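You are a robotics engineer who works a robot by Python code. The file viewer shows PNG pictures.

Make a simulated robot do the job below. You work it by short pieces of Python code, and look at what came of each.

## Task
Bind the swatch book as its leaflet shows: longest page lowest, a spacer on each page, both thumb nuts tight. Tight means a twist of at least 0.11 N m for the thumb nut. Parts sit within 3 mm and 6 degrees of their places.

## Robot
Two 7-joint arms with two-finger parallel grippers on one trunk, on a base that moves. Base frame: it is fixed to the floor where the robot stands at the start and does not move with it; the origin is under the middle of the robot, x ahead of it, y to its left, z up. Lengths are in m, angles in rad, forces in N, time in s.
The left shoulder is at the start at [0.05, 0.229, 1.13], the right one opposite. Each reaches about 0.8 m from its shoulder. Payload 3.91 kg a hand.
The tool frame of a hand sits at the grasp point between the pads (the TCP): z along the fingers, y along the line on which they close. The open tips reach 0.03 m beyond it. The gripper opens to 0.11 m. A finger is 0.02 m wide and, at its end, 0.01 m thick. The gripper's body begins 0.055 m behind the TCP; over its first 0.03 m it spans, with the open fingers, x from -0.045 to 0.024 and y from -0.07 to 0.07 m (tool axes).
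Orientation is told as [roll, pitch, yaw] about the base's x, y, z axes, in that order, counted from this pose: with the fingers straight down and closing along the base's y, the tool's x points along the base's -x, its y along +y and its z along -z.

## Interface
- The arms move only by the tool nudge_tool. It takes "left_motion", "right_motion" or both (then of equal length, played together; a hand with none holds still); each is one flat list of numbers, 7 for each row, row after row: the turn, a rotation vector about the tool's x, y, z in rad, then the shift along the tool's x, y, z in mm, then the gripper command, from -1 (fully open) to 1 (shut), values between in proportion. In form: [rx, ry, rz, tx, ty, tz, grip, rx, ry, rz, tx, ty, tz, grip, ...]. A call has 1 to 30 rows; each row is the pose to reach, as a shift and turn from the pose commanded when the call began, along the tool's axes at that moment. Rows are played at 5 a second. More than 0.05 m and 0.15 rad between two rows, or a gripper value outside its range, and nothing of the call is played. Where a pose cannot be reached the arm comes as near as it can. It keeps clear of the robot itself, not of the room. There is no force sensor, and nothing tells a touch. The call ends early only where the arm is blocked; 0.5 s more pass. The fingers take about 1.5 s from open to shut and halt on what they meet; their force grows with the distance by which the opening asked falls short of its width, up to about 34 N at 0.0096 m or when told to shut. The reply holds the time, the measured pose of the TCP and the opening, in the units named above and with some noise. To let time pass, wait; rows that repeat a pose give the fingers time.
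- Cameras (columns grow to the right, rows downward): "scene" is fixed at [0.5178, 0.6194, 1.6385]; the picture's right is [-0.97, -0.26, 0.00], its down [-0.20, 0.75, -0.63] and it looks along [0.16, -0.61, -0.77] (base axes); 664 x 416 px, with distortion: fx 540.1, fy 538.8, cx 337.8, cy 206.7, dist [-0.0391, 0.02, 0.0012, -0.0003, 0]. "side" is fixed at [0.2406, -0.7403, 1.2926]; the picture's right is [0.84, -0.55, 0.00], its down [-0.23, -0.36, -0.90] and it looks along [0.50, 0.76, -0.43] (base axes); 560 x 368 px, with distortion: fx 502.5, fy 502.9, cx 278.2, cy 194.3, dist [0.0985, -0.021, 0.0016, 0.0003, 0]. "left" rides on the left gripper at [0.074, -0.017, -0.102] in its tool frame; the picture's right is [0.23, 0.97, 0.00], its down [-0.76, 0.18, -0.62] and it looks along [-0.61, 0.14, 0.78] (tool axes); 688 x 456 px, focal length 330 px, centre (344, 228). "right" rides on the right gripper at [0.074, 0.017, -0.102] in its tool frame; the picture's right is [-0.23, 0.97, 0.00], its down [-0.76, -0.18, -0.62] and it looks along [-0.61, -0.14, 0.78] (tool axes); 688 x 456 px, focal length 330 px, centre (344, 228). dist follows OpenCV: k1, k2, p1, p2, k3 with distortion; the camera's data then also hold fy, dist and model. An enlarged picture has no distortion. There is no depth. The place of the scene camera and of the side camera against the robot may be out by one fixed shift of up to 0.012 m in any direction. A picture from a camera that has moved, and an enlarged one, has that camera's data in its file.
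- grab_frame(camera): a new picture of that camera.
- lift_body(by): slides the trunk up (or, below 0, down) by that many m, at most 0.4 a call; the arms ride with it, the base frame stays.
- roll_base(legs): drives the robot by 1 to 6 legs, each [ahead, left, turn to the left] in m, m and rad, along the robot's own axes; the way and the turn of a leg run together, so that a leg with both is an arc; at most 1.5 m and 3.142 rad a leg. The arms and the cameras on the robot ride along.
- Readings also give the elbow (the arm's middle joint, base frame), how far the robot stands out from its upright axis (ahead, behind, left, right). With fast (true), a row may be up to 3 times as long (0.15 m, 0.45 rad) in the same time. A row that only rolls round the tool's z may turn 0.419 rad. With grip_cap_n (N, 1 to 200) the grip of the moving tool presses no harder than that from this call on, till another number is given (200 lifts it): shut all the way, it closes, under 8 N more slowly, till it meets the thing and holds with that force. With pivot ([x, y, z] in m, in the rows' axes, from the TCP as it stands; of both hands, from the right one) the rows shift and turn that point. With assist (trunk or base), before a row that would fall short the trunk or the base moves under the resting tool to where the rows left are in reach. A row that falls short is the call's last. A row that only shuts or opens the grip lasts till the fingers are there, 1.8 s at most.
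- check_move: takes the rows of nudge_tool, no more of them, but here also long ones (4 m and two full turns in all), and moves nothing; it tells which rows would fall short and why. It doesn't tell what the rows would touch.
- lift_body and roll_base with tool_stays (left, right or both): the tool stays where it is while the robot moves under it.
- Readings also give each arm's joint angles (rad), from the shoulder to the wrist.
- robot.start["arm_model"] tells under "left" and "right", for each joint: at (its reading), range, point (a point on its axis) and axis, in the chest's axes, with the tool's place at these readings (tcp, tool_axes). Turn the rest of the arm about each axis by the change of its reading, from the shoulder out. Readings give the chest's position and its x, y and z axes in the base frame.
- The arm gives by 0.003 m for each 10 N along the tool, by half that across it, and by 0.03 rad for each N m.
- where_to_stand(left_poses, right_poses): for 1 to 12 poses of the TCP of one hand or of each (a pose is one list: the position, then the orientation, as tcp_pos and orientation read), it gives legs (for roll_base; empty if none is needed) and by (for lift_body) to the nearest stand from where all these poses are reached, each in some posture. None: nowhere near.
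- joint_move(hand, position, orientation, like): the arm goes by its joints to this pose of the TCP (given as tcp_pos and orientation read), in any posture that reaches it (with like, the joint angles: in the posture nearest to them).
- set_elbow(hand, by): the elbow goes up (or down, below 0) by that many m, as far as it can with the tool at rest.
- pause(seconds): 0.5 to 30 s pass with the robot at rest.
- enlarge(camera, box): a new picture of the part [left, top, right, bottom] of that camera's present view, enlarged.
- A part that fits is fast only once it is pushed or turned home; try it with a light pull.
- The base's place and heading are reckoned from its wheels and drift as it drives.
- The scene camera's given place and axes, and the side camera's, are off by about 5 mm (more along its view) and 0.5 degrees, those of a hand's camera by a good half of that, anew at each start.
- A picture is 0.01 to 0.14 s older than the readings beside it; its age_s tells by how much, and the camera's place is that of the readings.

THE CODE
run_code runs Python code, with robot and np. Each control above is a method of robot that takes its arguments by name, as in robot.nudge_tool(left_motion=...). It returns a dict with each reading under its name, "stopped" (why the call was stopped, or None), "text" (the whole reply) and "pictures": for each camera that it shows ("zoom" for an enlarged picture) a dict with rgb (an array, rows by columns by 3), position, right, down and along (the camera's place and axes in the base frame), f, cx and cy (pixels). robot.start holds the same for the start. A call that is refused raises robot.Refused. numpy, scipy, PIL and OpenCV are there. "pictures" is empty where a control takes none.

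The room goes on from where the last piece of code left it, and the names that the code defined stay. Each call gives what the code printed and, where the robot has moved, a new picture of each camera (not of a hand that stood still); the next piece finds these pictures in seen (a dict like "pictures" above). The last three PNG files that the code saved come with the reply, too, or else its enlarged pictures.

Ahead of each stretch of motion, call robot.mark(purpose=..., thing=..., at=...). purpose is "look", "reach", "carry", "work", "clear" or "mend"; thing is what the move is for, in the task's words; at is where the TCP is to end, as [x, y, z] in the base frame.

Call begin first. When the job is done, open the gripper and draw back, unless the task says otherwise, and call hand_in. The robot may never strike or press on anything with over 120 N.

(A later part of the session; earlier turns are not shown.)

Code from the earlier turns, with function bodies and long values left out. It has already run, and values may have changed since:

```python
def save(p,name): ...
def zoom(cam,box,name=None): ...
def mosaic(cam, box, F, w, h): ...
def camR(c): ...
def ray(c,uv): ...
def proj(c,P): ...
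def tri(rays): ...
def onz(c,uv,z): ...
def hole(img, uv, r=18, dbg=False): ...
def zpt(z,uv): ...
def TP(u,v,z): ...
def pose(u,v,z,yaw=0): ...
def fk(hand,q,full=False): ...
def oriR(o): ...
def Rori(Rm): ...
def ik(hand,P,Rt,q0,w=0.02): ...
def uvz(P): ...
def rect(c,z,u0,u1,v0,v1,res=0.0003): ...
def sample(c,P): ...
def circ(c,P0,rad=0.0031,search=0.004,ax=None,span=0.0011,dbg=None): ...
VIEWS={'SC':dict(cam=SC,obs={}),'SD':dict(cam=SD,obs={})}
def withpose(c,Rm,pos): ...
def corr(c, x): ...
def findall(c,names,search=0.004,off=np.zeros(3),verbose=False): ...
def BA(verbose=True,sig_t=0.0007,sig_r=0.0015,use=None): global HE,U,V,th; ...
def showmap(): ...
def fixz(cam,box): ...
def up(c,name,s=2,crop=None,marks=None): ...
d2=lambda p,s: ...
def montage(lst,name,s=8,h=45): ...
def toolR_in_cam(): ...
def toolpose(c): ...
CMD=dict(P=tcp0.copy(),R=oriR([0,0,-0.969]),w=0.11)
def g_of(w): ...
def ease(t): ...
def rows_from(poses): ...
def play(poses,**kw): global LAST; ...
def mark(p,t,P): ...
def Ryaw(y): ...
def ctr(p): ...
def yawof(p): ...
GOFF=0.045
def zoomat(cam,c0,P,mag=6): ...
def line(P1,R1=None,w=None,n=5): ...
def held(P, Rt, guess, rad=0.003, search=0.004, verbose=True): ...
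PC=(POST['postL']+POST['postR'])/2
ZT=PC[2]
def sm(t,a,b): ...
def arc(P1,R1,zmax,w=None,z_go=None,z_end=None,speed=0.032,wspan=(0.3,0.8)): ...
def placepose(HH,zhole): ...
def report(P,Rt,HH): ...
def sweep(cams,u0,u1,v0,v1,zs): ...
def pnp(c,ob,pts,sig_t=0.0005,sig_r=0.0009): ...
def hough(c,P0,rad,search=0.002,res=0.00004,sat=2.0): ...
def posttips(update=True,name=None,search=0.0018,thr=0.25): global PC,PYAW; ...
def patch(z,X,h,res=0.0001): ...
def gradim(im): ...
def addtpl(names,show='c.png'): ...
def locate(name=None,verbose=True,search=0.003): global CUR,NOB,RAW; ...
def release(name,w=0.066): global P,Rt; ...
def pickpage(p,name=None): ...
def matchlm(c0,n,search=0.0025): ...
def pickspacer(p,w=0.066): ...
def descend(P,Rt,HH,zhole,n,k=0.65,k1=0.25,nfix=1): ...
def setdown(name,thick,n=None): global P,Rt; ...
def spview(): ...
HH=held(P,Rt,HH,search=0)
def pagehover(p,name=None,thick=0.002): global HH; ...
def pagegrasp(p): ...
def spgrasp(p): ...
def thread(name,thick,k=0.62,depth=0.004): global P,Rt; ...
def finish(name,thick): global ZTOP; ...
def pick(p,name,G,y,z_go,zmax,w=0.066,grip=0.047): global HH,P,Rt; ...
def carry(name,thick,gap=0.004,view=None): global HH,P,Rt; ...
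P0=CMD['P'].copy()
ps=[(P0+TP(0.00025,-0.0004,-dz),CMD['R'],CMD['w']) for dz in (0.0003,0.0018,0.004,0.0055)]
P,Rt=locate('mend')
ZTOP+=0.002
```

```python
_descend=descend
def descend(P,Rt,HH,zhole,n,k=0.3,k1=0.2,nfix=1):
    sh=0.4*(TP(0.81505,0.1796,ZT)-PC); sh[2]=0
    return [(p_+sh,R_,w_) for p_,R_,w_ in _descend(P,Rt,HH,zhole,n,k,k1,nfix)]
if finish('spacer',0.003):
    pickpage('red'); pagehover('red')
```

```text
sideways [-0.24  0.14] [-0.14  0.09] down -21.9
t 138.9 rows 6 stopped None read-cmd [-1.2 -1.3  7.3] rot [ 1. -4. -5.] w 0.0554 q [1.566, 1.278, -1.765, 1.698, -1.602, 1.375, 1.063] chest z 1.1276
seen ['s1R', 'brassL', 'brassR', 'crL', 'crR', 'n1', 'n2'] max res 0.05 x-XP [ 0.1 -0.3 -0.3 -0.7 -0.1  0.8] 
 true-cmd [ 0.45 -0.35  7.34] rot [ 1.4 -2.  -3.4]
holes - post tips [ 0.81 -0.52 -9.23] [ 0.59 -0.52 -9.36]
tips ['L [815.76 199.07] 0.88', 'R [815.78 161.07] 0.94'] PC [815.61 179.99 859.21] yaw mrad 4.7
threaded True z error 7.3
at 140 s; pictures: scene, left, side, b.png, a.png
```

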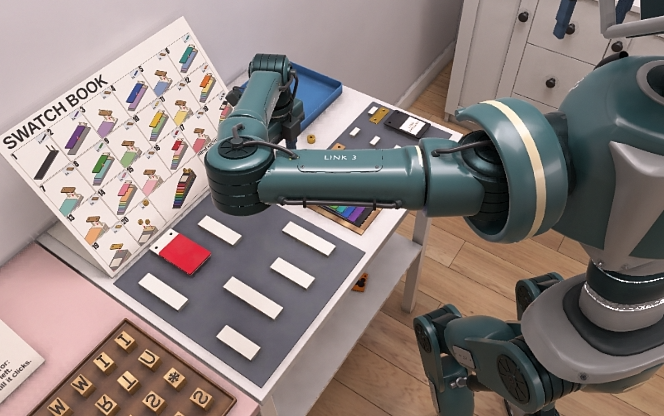

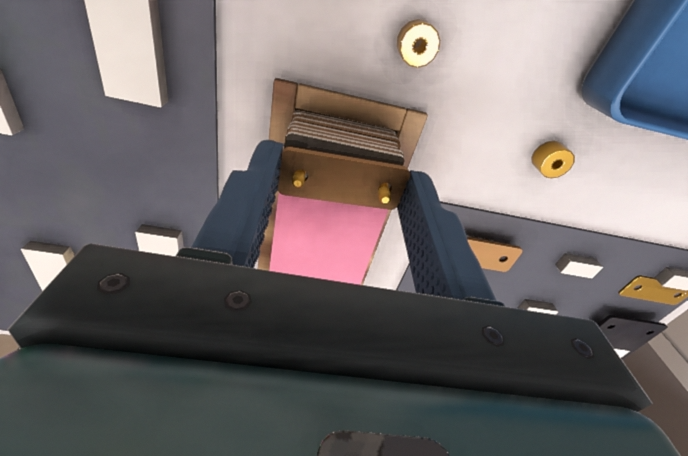

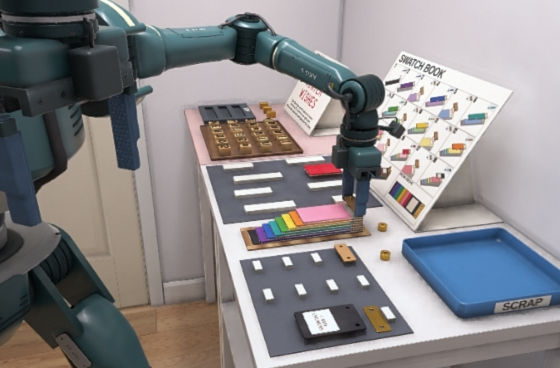

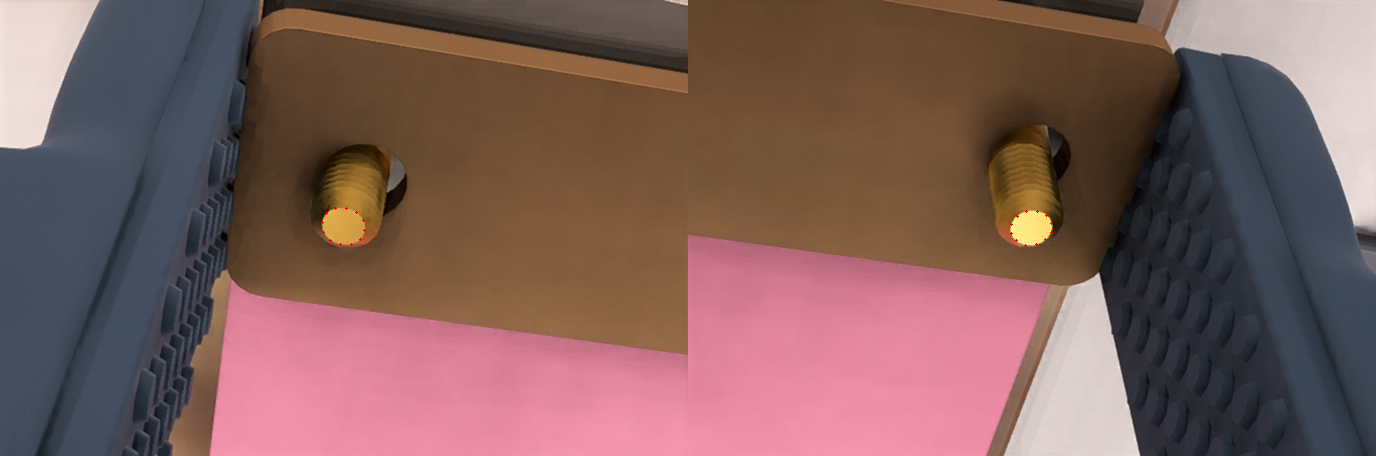

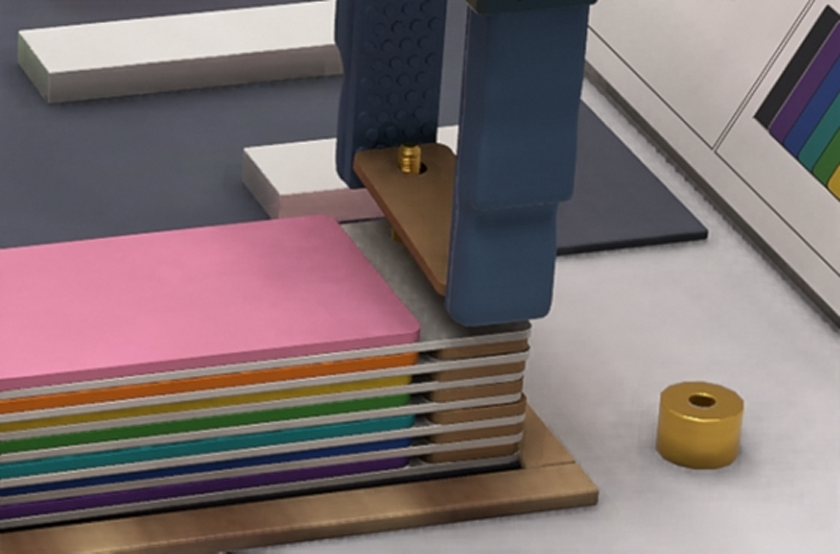

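```python
release('spacer')
up(fixz('side',[305,180,398,241]),'a.png',1.5)
```

```text
t 140.5 rows 1 stopped None read-cmd [-1.5  0.2 -0.3] rot [ 1. -4. -5.] w 0.0661 q [1.555, 1.279, -1.772, 1.7, -1.609, 1.36, 1.065] chest z 1.1277
seen ['s1R', 'brassL', 'crL', 'crR', 'n1', 'n2'] max res 0.05 x-XP [-0.6 -0.1 -0.7 -0.9  1.   0.1] 
 true-cmd [0.52 1.03 0.27] rot [ 2.1 -2.8 -3.5]
tips ['L [815.52 198.95] 0.61', 'R [815.58 160.95] 0.93'] PC [815.55 179.95 859.21] yaw mrad 3.1
at 141 s; pictures: scene, left, side, b.png, a.png
```

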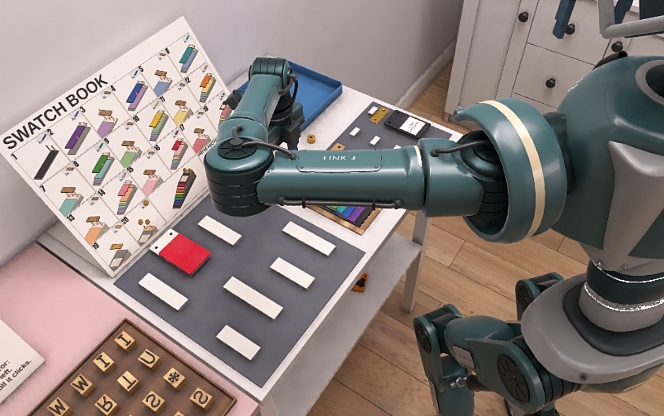

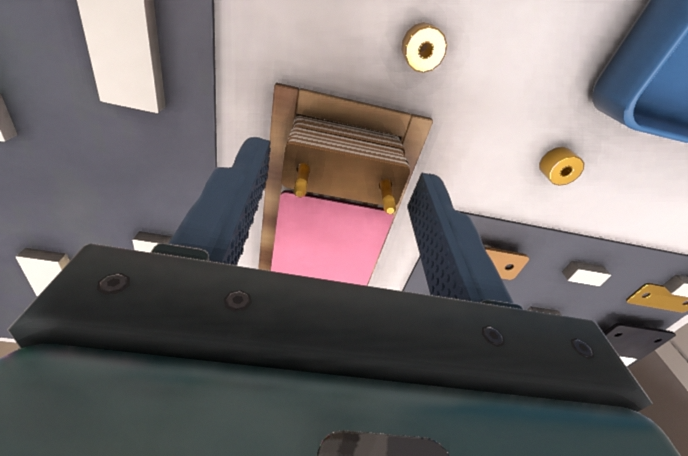

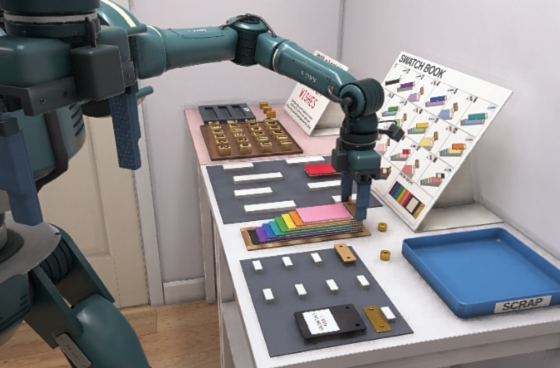

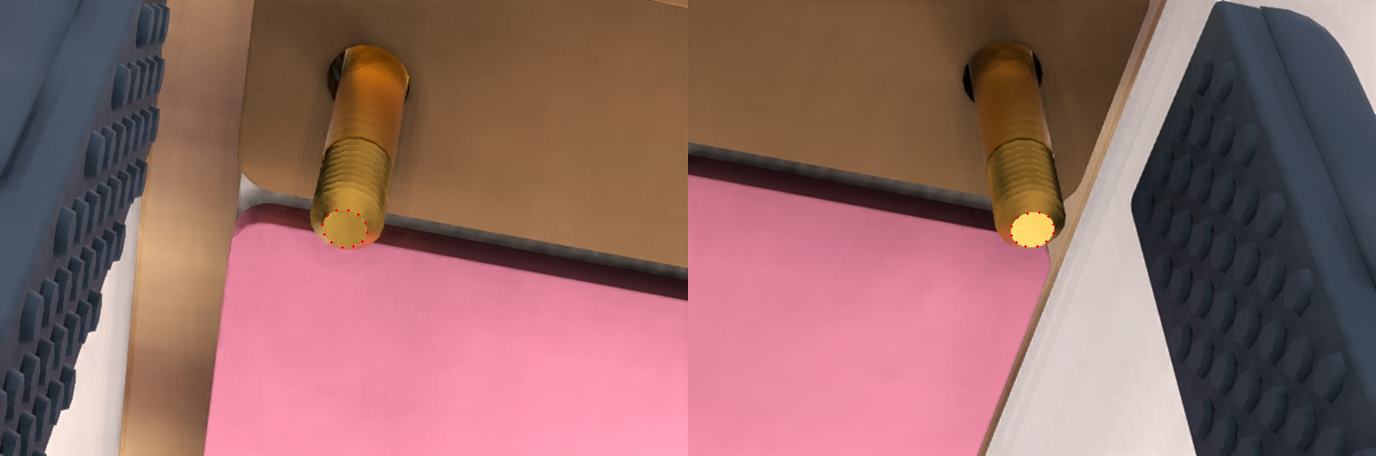

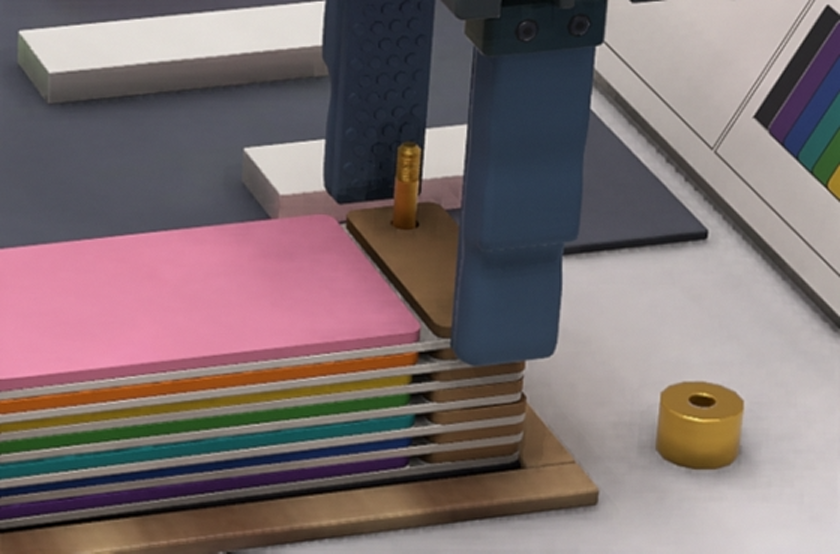

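```python
ZTOP+=0.003; print(ZTOP)
MEANE=np.array([-0.0001,0.0002,0.0003]); BIAS_P=TP(0.0001,-0.0002,-0.0002)
def pagegrasp(p):
    y=yawof(p); c_=ctr(p); return c_-GOFF*np.array([np.cos(y),np.sin(y),0])+[0,0,0.030-0.0046],y+np.pi
pickpage('red'); pagehover('red')
```

```text
0.8400000000000001
t 144.6 rows 16 stopped None read-cmd [-1.   2.2 -1. ] rot [-1.  0. -1.] w 0.0552 q [1.548, 1.669, -1.878, 1.358, -1.499, 1.25, 0.326] chest z 1.1264
seen [] max res None x-XP [0. 0. 0. 0. 0. 0.] 
 true-cmd [-1.96  2.44 -1.14] rot [-1.6 -0.   0.2]
held holes (tool mm) [ 46.74 -19.04  23.65] [46.59 18.96 23.65] r 2.93 3.06 yaw mrad 3.8
moved [-0.1  2.3  0.3] [-0.3  2.3  0.3]
t 148.1 rows 16 stopped None read-cmd [-1.6  0.4 -0.3] rot [3. 0. 1.] w 0.0552 q [1.6, 1.358, -1.772, 1.909, -1.625, 1.41, 1.213] chest z 1.1284
seen ['s1L', 's1R', 'coverL', 'coverR', 'brassL', 'matBL', 'n2'] max res 0.08 x-XP [ 0.2  0.3  0.3  0.1  0.1 -1. ] 
 true-cmd [-0.32  0.06  1.04] rot [-0.1  1.1  2.5]
held holes (tool mm) [ 46.56 -19.14  24.56] [46.68 18.86 24.56] r 3.02 3.05 yaw mrad -3.2
!! held holes changed by 0.93
holes - post tips [-0.47  0.12  4.42] [-0.11  0.12  4.35]
tips ['L [815.57 198.91] 0.95', 'R [815.61 160.95] 0.94'] PC [815.59 179.93 859.21] yaw mrad 2.0
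holes - post tips [-0.54  0.14  4.42] [-0.14  0.14  4.35]
at 148 s; pictures: scene, left, side, b.png
```

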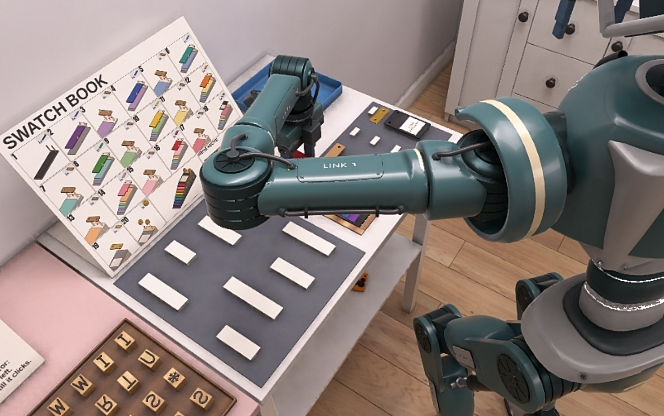

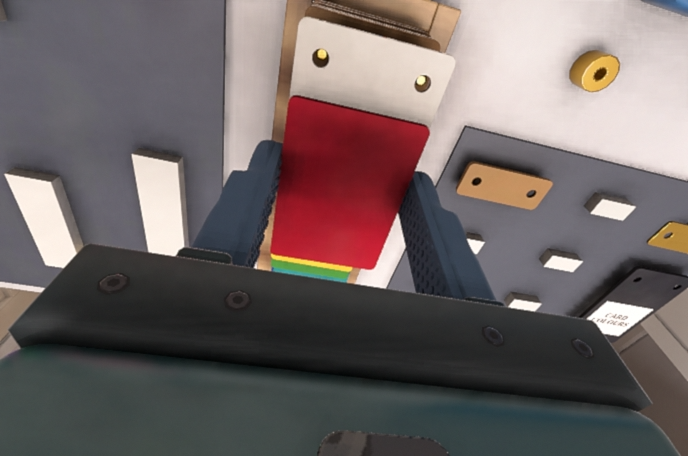

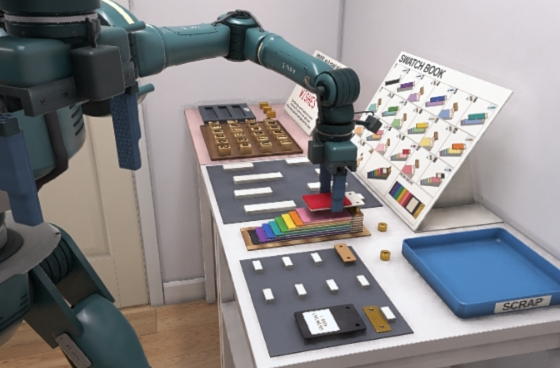

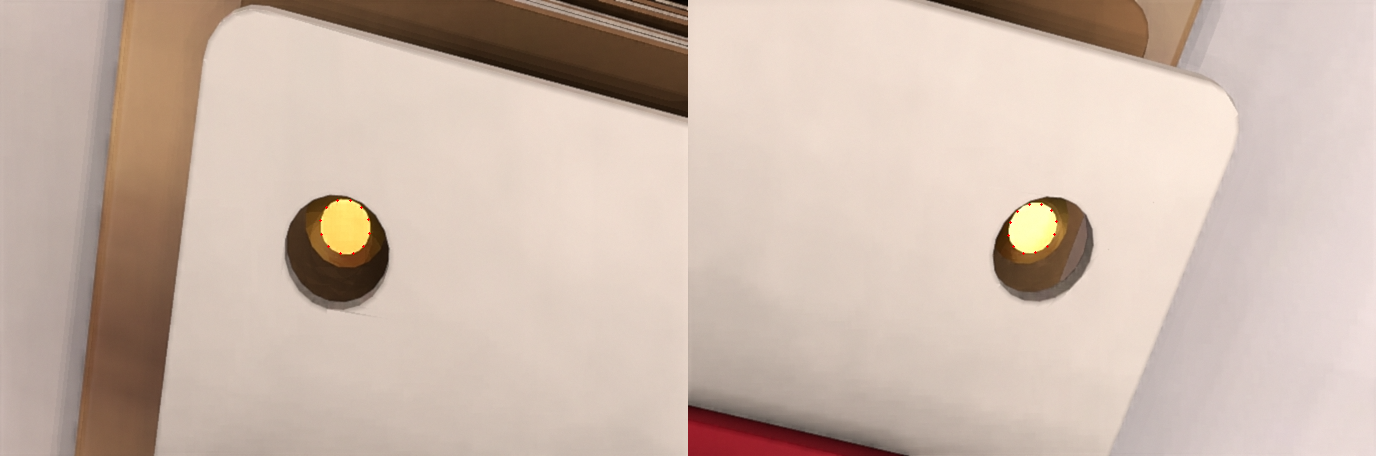

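```python
MEANE=np.array([-0.0003,0.0002,0.0004]); BIAS_P=TP(0.0002,-0.0002,-0.0002)
if finish('red page',0.002):
    pickspacer('s1')
    carry('spacer',0.003,gap=0.0025,view='spacer hover'); spview()
```

```text
sideways [0.32 0.06] [0.32 0.04] down -16.8
t 149.6 rows 6 stopped None read-cmd [-1.4  0.5  3.7] rot [-3. -9. -3.] w 0.0553 q [1.569, 1.356, -1.782, 1.908, -1.651, 1.367, 1.208] chest z 1.1287
seen ['s1L', 's1R', 'coverL', 'matBL', 'n2'] max res 0.07 x-XP [-0.1  0.1  0.3  0.1  0.8 -0.2] 
 true-cmd [-0.92 -0.23  4.42] rot [-3.5 -8.4 -2. ]
holes - post tips [-0.59 -0.82 -8.67] [-0.6  -0.82 -8.61]
tips ['L [815.47 198.89] 0.93', 'R [815.55 160.89] 0.95'] PC [815.59 179.93 859.21] yaw mrad 2.0
threaded True z error 4.4
at 150 s; pictures: scene, left, side, b.png, a.png
```

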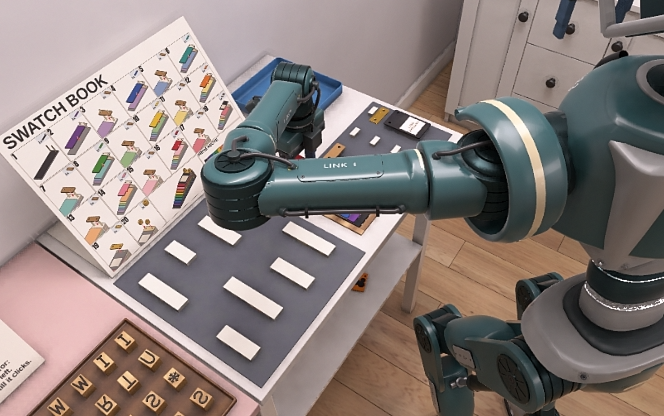

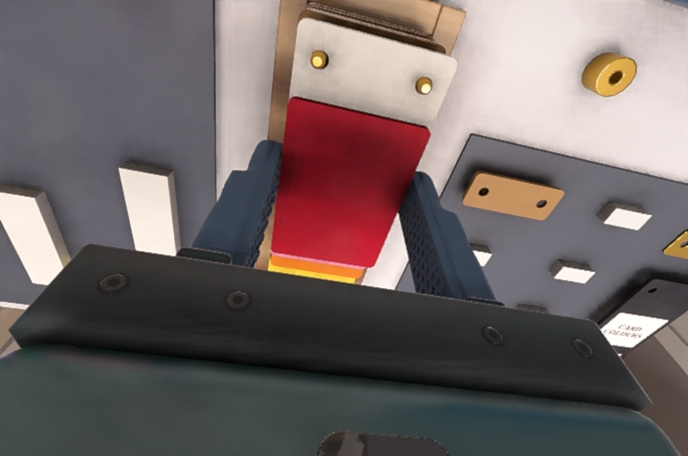

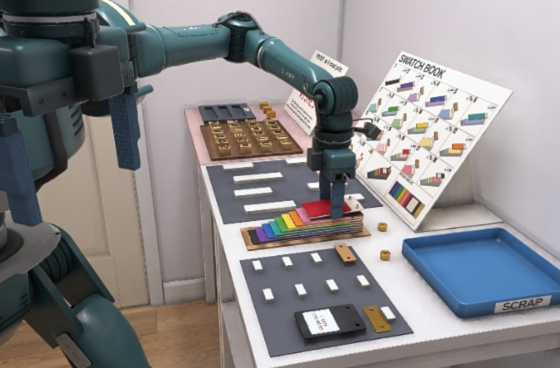

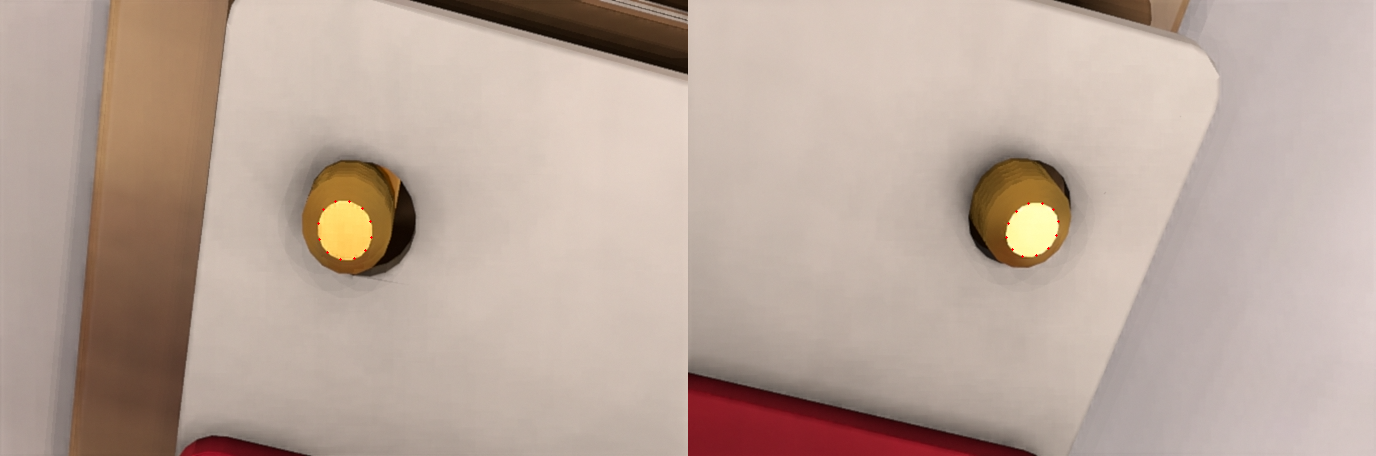

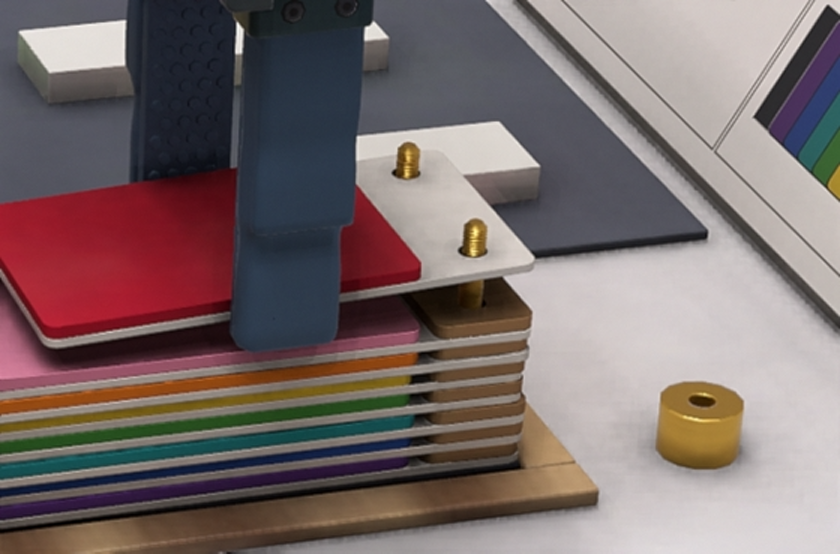

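```python
def unsnag(name):
    global P,Rt
    m=P+Rt@(HH['L']+HH['R'])/2; off=PC-m; off[2]=0; ez=(P-CMD['P'])[2]; P0=CMD['P'].copy()
    ps=[(P0+off*a+[0,0,ez*b],CMD['R'],CMD['w']) for a,b in ((0.4,0.45),(0.9,0.55),(0.9,0.3),(0.7,0))]
    mark('mend',name,ps[-1][0]); play(ps)
    P,Rt=locate('mend'); report(P,Rt,HH); posttips(name='b.png',thr=0.45,update=False)
    up(fixz('side',[290,180,383,241]),'a.png',1.5)
    return (P-CMD['P'])[2]<0.0025
print(unsnag('red page'))
```

```text
t 150.7 rows 4 stopped None read-cmd [-1.5  0.3  0.5] rot [ 4.  2. -2.] w 0.0552 q [1.564, 1.353, -1.784, 1.897, -1.644, 1.367, 1.201] chest z 1.1283
seen ['s1L', 's1R', 'coverL', 'matBL', 'n2'] max res 0.14 x-XP [ 1.  -0.3 -1.   0.3  0.7 -0.2] 
 true-cmd [-0.55  0.57  0.6 ] rot [ 0.5  2.4 -0.3]
holes - post tips [ -0.1    0.73 -12.91] [ -0.05   0.73 -13.  ]
tips ['L [815.47 199.01] 0.92', 'R [815.55 161.09] 0.95'] PC [815.59 179.93 859.21] yaw mrad 2.0
True
at 151 s; pictures: scene, left, side, b.png, a.png
```

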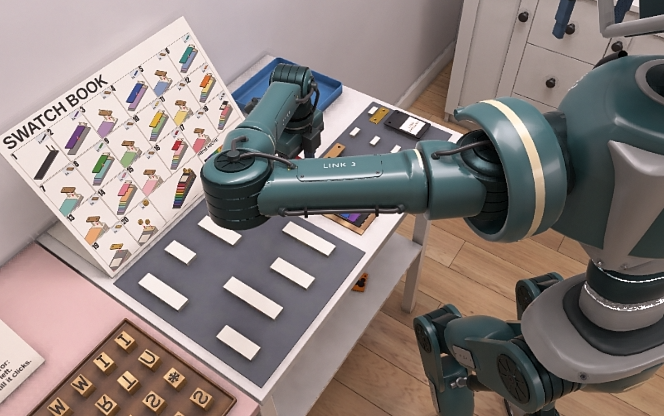

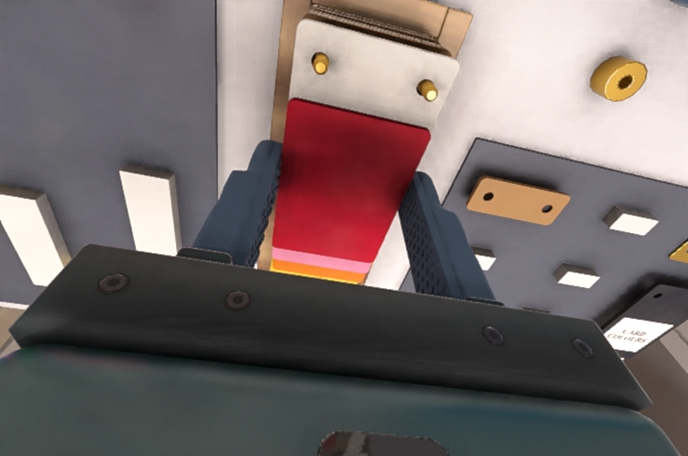

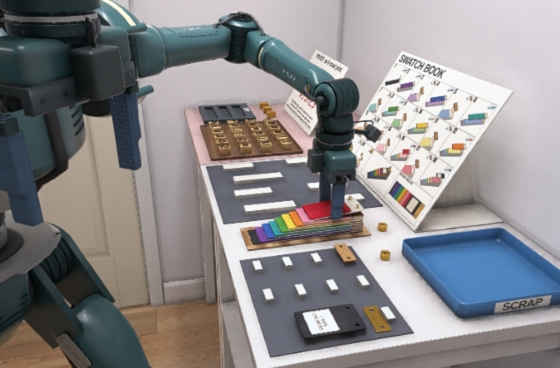

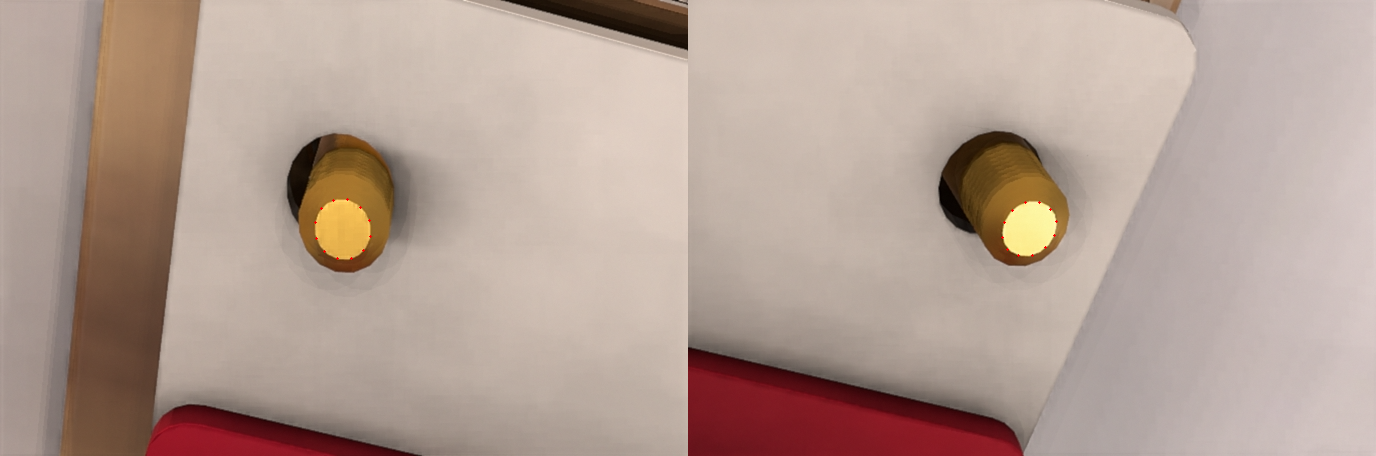

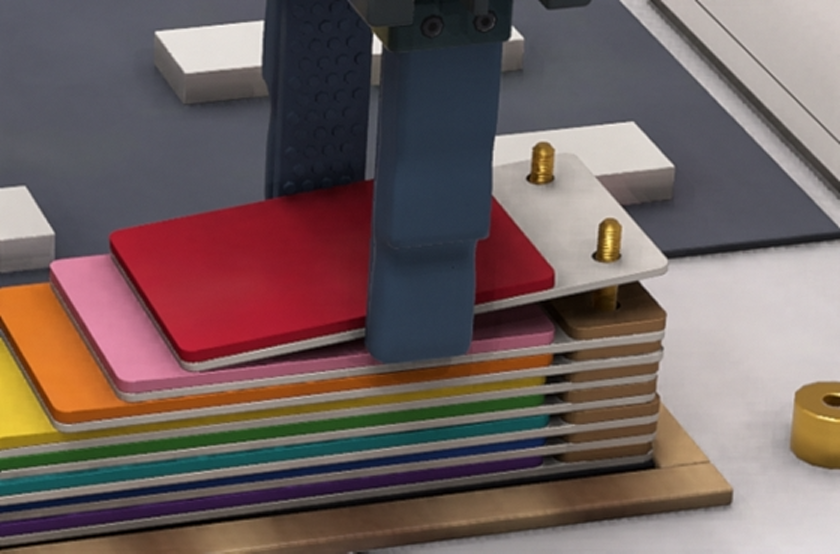

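```python
release('red page')
up(fixz('side',[290,180,383,241]),'a.png',1.5)
```

```text
t 151.3 rows 1 stopped None read-cmd [-2.3  1.9 -0.5] rot [ 4.  2. -2.] w 0.0661 q [1.56, 1.353, -1.784, 1.895, -1.644, 1.365, 1.201] chest z 1.1282
seen ['s1L', 's1R', 'coverL', 'matBL', 'n2'] max res 0.11 x-XP [ 0.3 -0.5  0.3 -0.2 -0.3 -0.2] 
 true-cmd [-0.68  0.77 -0.92] rot [-1.1  2.3  0.3]
tips ['L [815.31 199.05] 0.91', 'R [815.43 161.09] 0.95'] PC [815.37 180.07 859.21] yaw mrad 2.6
at 151 s; pictures: scene, left, side, b.png, a.png
```

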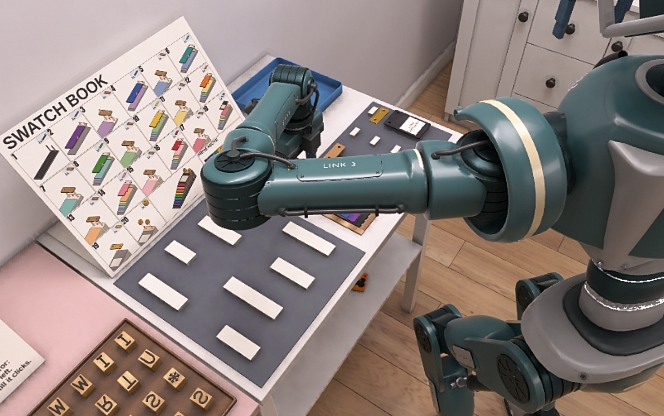

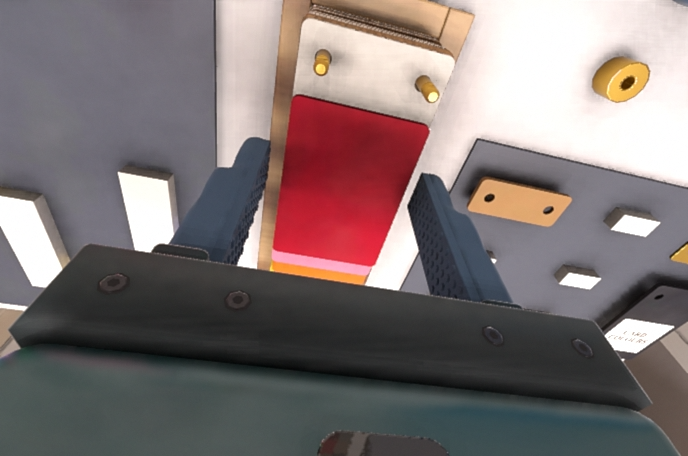

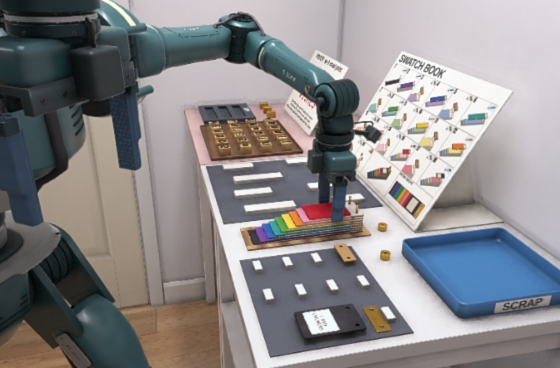

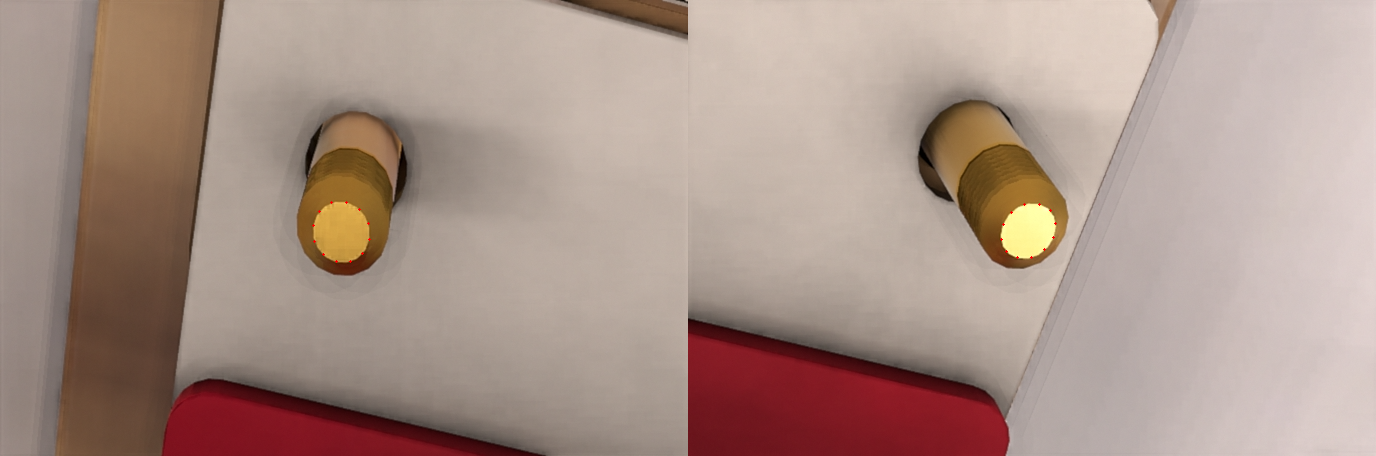

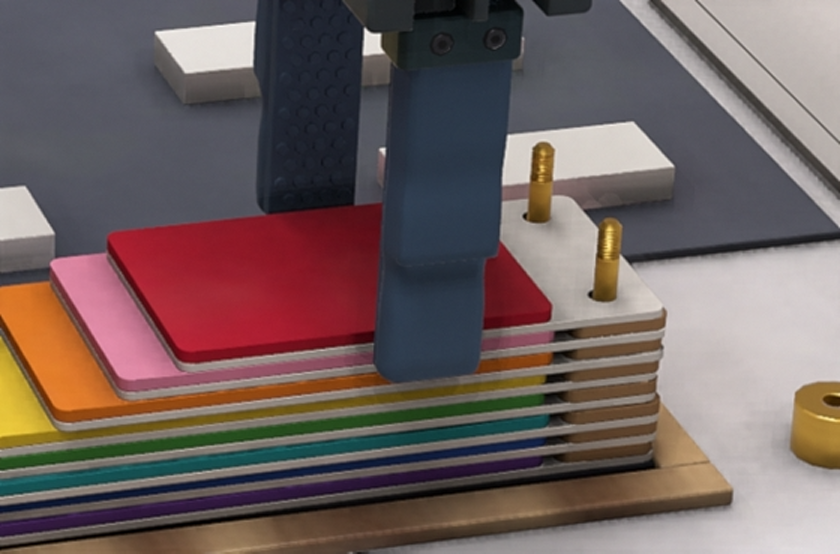

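```python
ZTOP+=0.002; print(ZTOP)
def descend(P,Rt,HH,zhole,n,k=0.3,k1=0.25,nfix=1):
    return [(p_+TP(-0.0001,0.0001,0),R_,w_) for p_,R_,w_ in _descend(P,Rt,HH,zhole,n,k,k1,nfix)]
MEANE=np.array([-0.0004,0.0002,0.0003]); BIAS_P=TP(0.0003,-0.0001,-0.0002)
pickspacer('s1')
carry('spacer',0.003,gap=0.0025,view='spacer hover'); spview()
```

```text
0.8420000000000001
t 153.9 rows 9 stopped None read-cmd [-0.4  1.2 -0. ] rot [ 4.  2. -1.] w 0.0555 q [1.525, 1.019, -1.815, 1.752, -1.646, 1.3, 1.396] chest z 1.1253
seen ['coverL', 'coverR', 'brassL', 'brassR'] max res 0.1 x-XP [-0.5  0.4  0.1  0.5  0.1  0.1] 
 true-cmd [1.2  0.77 0.86] rot [-0.2  2.1  0.4]
held holes (tool mm) [ -1.08 -19.02  25.65] [-1.03 18.98 25.65] r 3.06 3.07 yaw mrad -1.3
moved [0.2 0.8 0.1] [0.2 0.8 0.1]
t 156.1 rows 9 stopped None read-cmd [-2.9  1.9  0.3] rot [ 4.  2. -2.] w 0.0556 q [1.597, 1.288, -1.761, 1.707, -1.587, 1.41, 1.068] chest z 1.1292
seen ['coverL', 'brassL', 'brassR', 'crL', 'crR', 'n1', 'n2'] max res 0.07 x-XP [ 0.1 -0.  -0.3  0.1 -0.4  0.4] 
 true-cmd [-0.99  1.16 -0.04] rot [-0.2  2.4 -1.2]
held holes (tool mm) [ -1.05 -19.01  25.68] [-1.01 18.99 25.68] r 3.07 3.08 yaw mrad -1.0
holes - post tips [-0.73  1.1   5.3 ] [-0.77  1.1   5.23]
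at 156 s; pictures: scene, left, side, b.png
```

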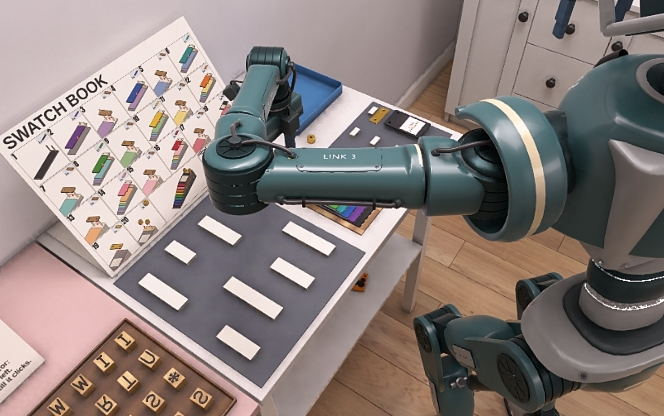

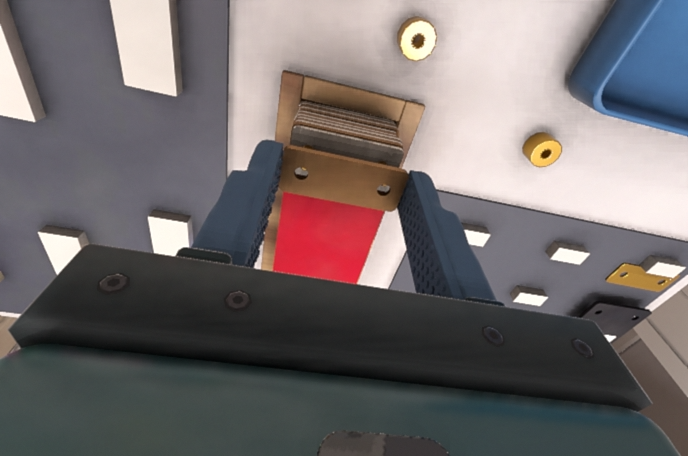

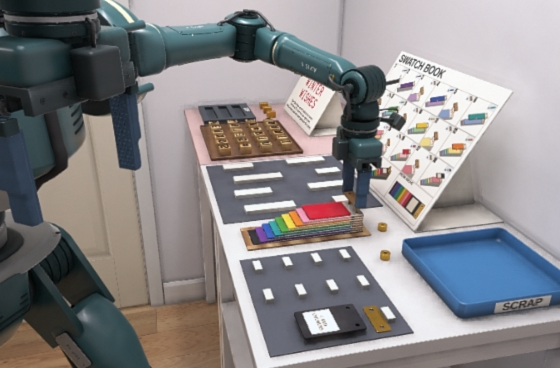

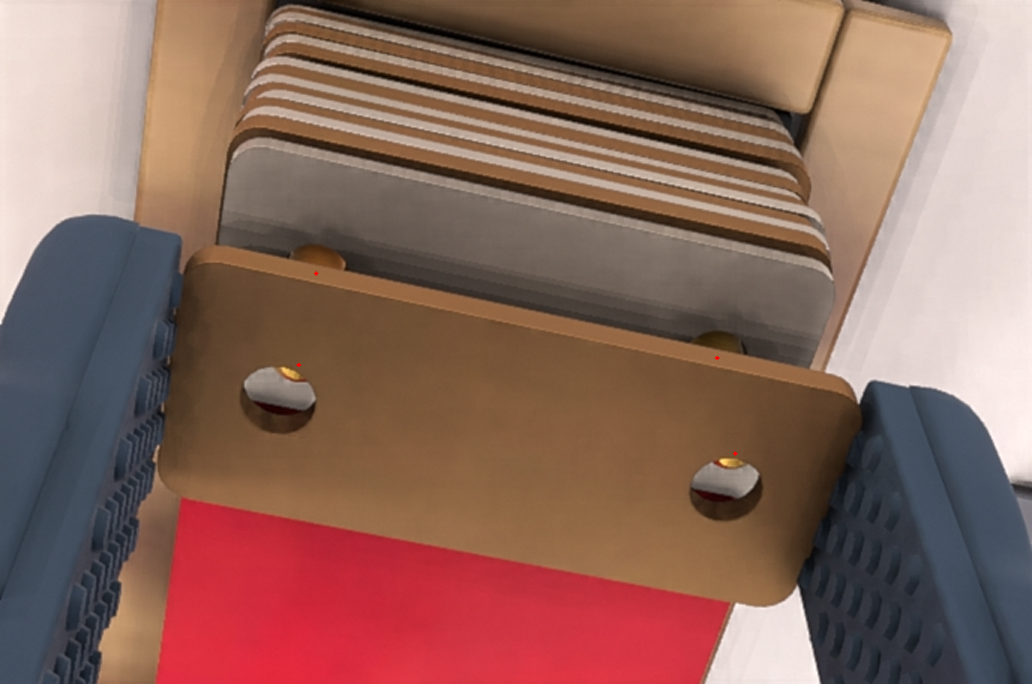

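```python
descend.__defaults__=(0.5,0.35,1)
finish('spacer',0.003)
```

```text
sideways [ 0.46 -0.63] [ 0.37 -0.48] down -17.5
t 157.5 rows 6 stopped None read-cmd [-1.1  0.4  0.5] rot [ 4.  2. -3.] w 0.0556 q [1.564, 1.278, -1.772, 1.695, -1.599, 1.37, 1.07] chest z 1.1292
seen ['brassL', 'brassR', 'crL', 'crR', 'n1', 'n2'] max res 0.06 x-XP [-0.2  0.  -0.8 -0.7  0.5 -0.2] 
 true-cmd [-1.   0.5  1.2] rot [ 1.2  4.  -2. ]
holes - post tips [ -0.47   0.03 -10.99] [ -0.51   0.03 -11.11]
tips ['L [815.44 199.11] 0.86', 'R [815.54 161.11] 0.94'] PC [815.37 180.07 859.21] yaw mrad 2.6
threaded True z error 1.2
t 158.1 rows 1 stopped None read-cmd [-1.1  0.4  0.3] rot [ 6.  1. -3.] w 0.0663 q [1.562, 1.278, -1.772, 1.695, -1.599, 1.368, 1.07] chest z 1.1292
seen ['brassL', 'brassR', 'crL', 'crR', 'n1', 'n2'] max res 0.04 x-XP [-0.3  0.2 -0.7 -0.6  0.5 -0.1] 
 true-cmd [-1.05  0.42  0.83] rot [ 1.1  3.9 -1.9]
tips ['L [815.4  199.07] 0.85', 'R [815.54 161.11] 0.94'] PC [815.47 180.09 859.21] yaw mrad 3.1
at 158 s; pictures: scene, left, side, b.png, a.png
```

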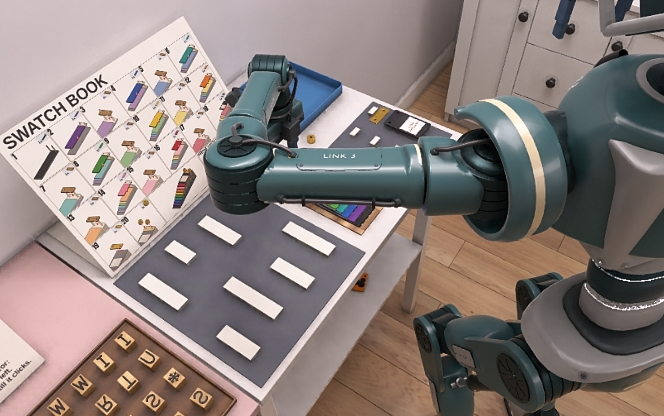

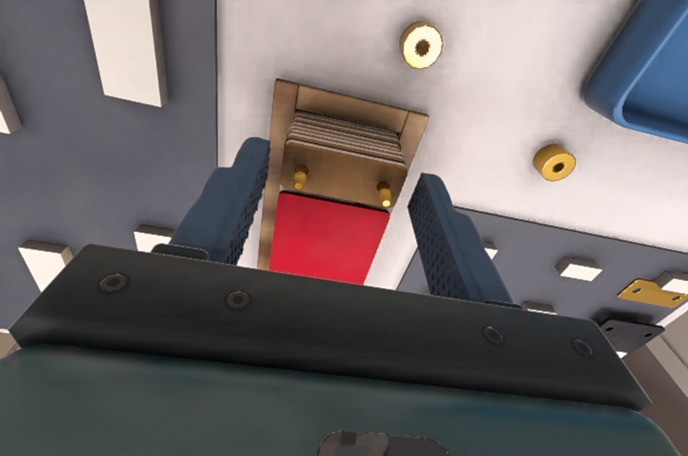

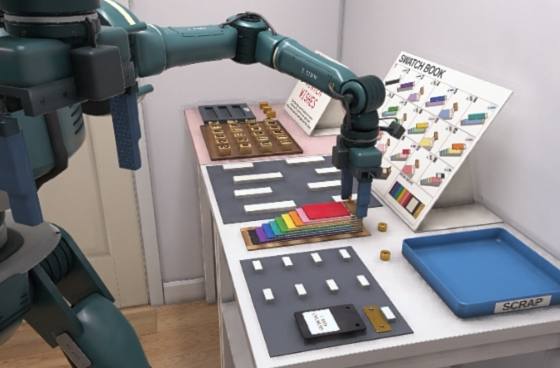

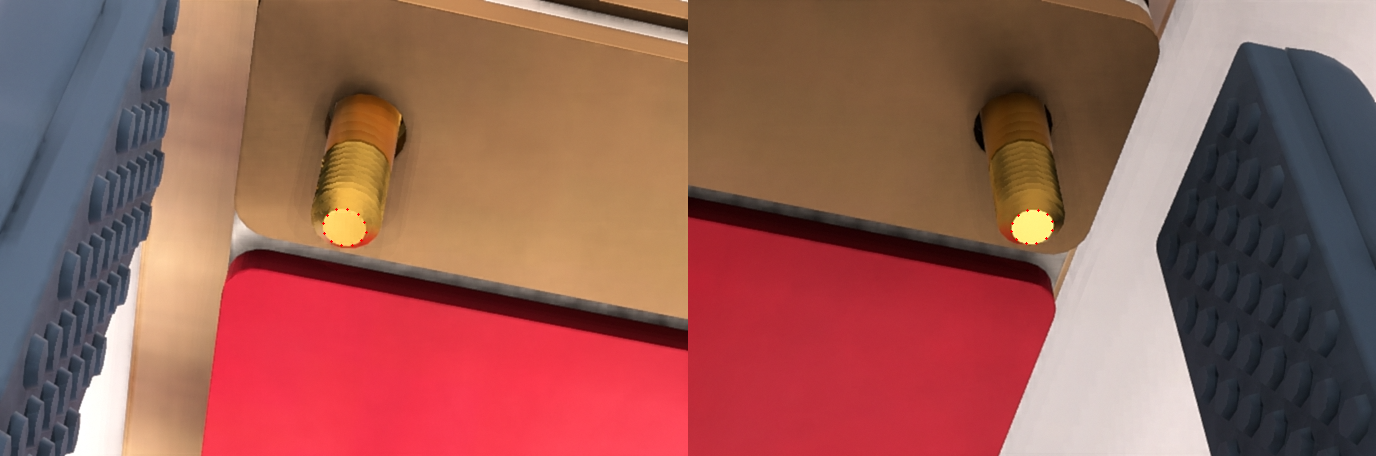

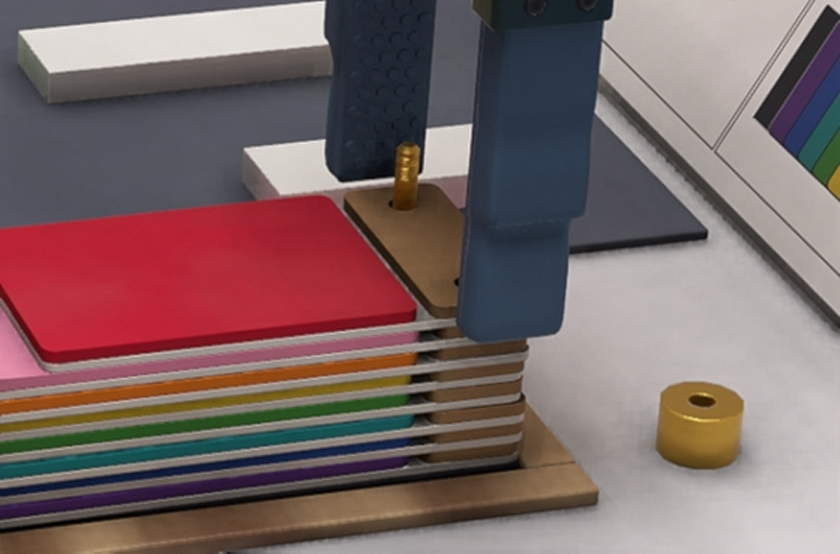

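```python
print(ZTOP)
up(fixz('side',[340,290,433,351]),'c.png',2)
y=yawof('cover'); G=ctr('cover')-0.042*np.array([np.cos(y),np.sin(y),0])+TP(0,0,0.030-0.0053)
pick('cover','front cover',G,y+np.pi,0.893,0.905)
SCB=mosaic('scene',[250,135,400,240],3200,110,69); SCB=corr(SCB,VIEWS['SC']['x']); up(SCB,'a.png',1)
pagehover('cover','front cover',0.003)
```

```text
0.8450000000000001
t 162.8 rows 17 stopped None read-cmd [-3.1  0.6  0.6] rot [-4. -1.  2.] w 0.055 q [1.489, 0.513, -1.775, 1.604, -1.656, 1.326, 1.759] chest z 1.13
seen [] max res None x-XP [0. 0. 0. 0. 0. 0.] 
 true-cmd [-2.11  0.84 -1.14] rot [-5.8 -1.4  1.3]
held holes (tool mm) [ 43.1  -19.03  23.84] [43.14 18.97 23.84] r 3.07 3.1 yaw mrad -1.3
moved [-0.6  0.6 -0.6] [-0.5  0.6 -0.5]
t 166.2 rows 16 stopped None read-cmd [-3.4 -0.3  0.6] rot [ 0.  0. -2.] w 0.055 q [1.578, 1.358, -1.742, 1.901, -1.623, 1.417, 1.196] chest z 1.1288
seen ['brassL', 'matBL', 'n2'] max res 0.07 x-XP [-0.1 -0.4  0.6  0.6  0.6  0. ] 
 true-cmd [-1.51 -0.46  0.56] rot [-3.1  0.3 -1.7]
held holes (tool mm) [ 43.09 -19.03  23.9 ] [43.09 18.97 23.9 ] r 3.1 3.11 yaw mrad 0.1
holes - post tips [-1.18 -0.66  5.83] [-1.25 -0.66  5.87]
tips ['L [814.61 199.21] 0.54', 'R [815.49 161.17] 0.33'] PC [814.67 180.21 859.21] yaw mrad 3.1
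holes - post tips [-0.39 -0.78  5.76] [-0.51 -0.78  5.81]
at 166 s; pictures: scene, left, side, c.png, a.png, b.png
```

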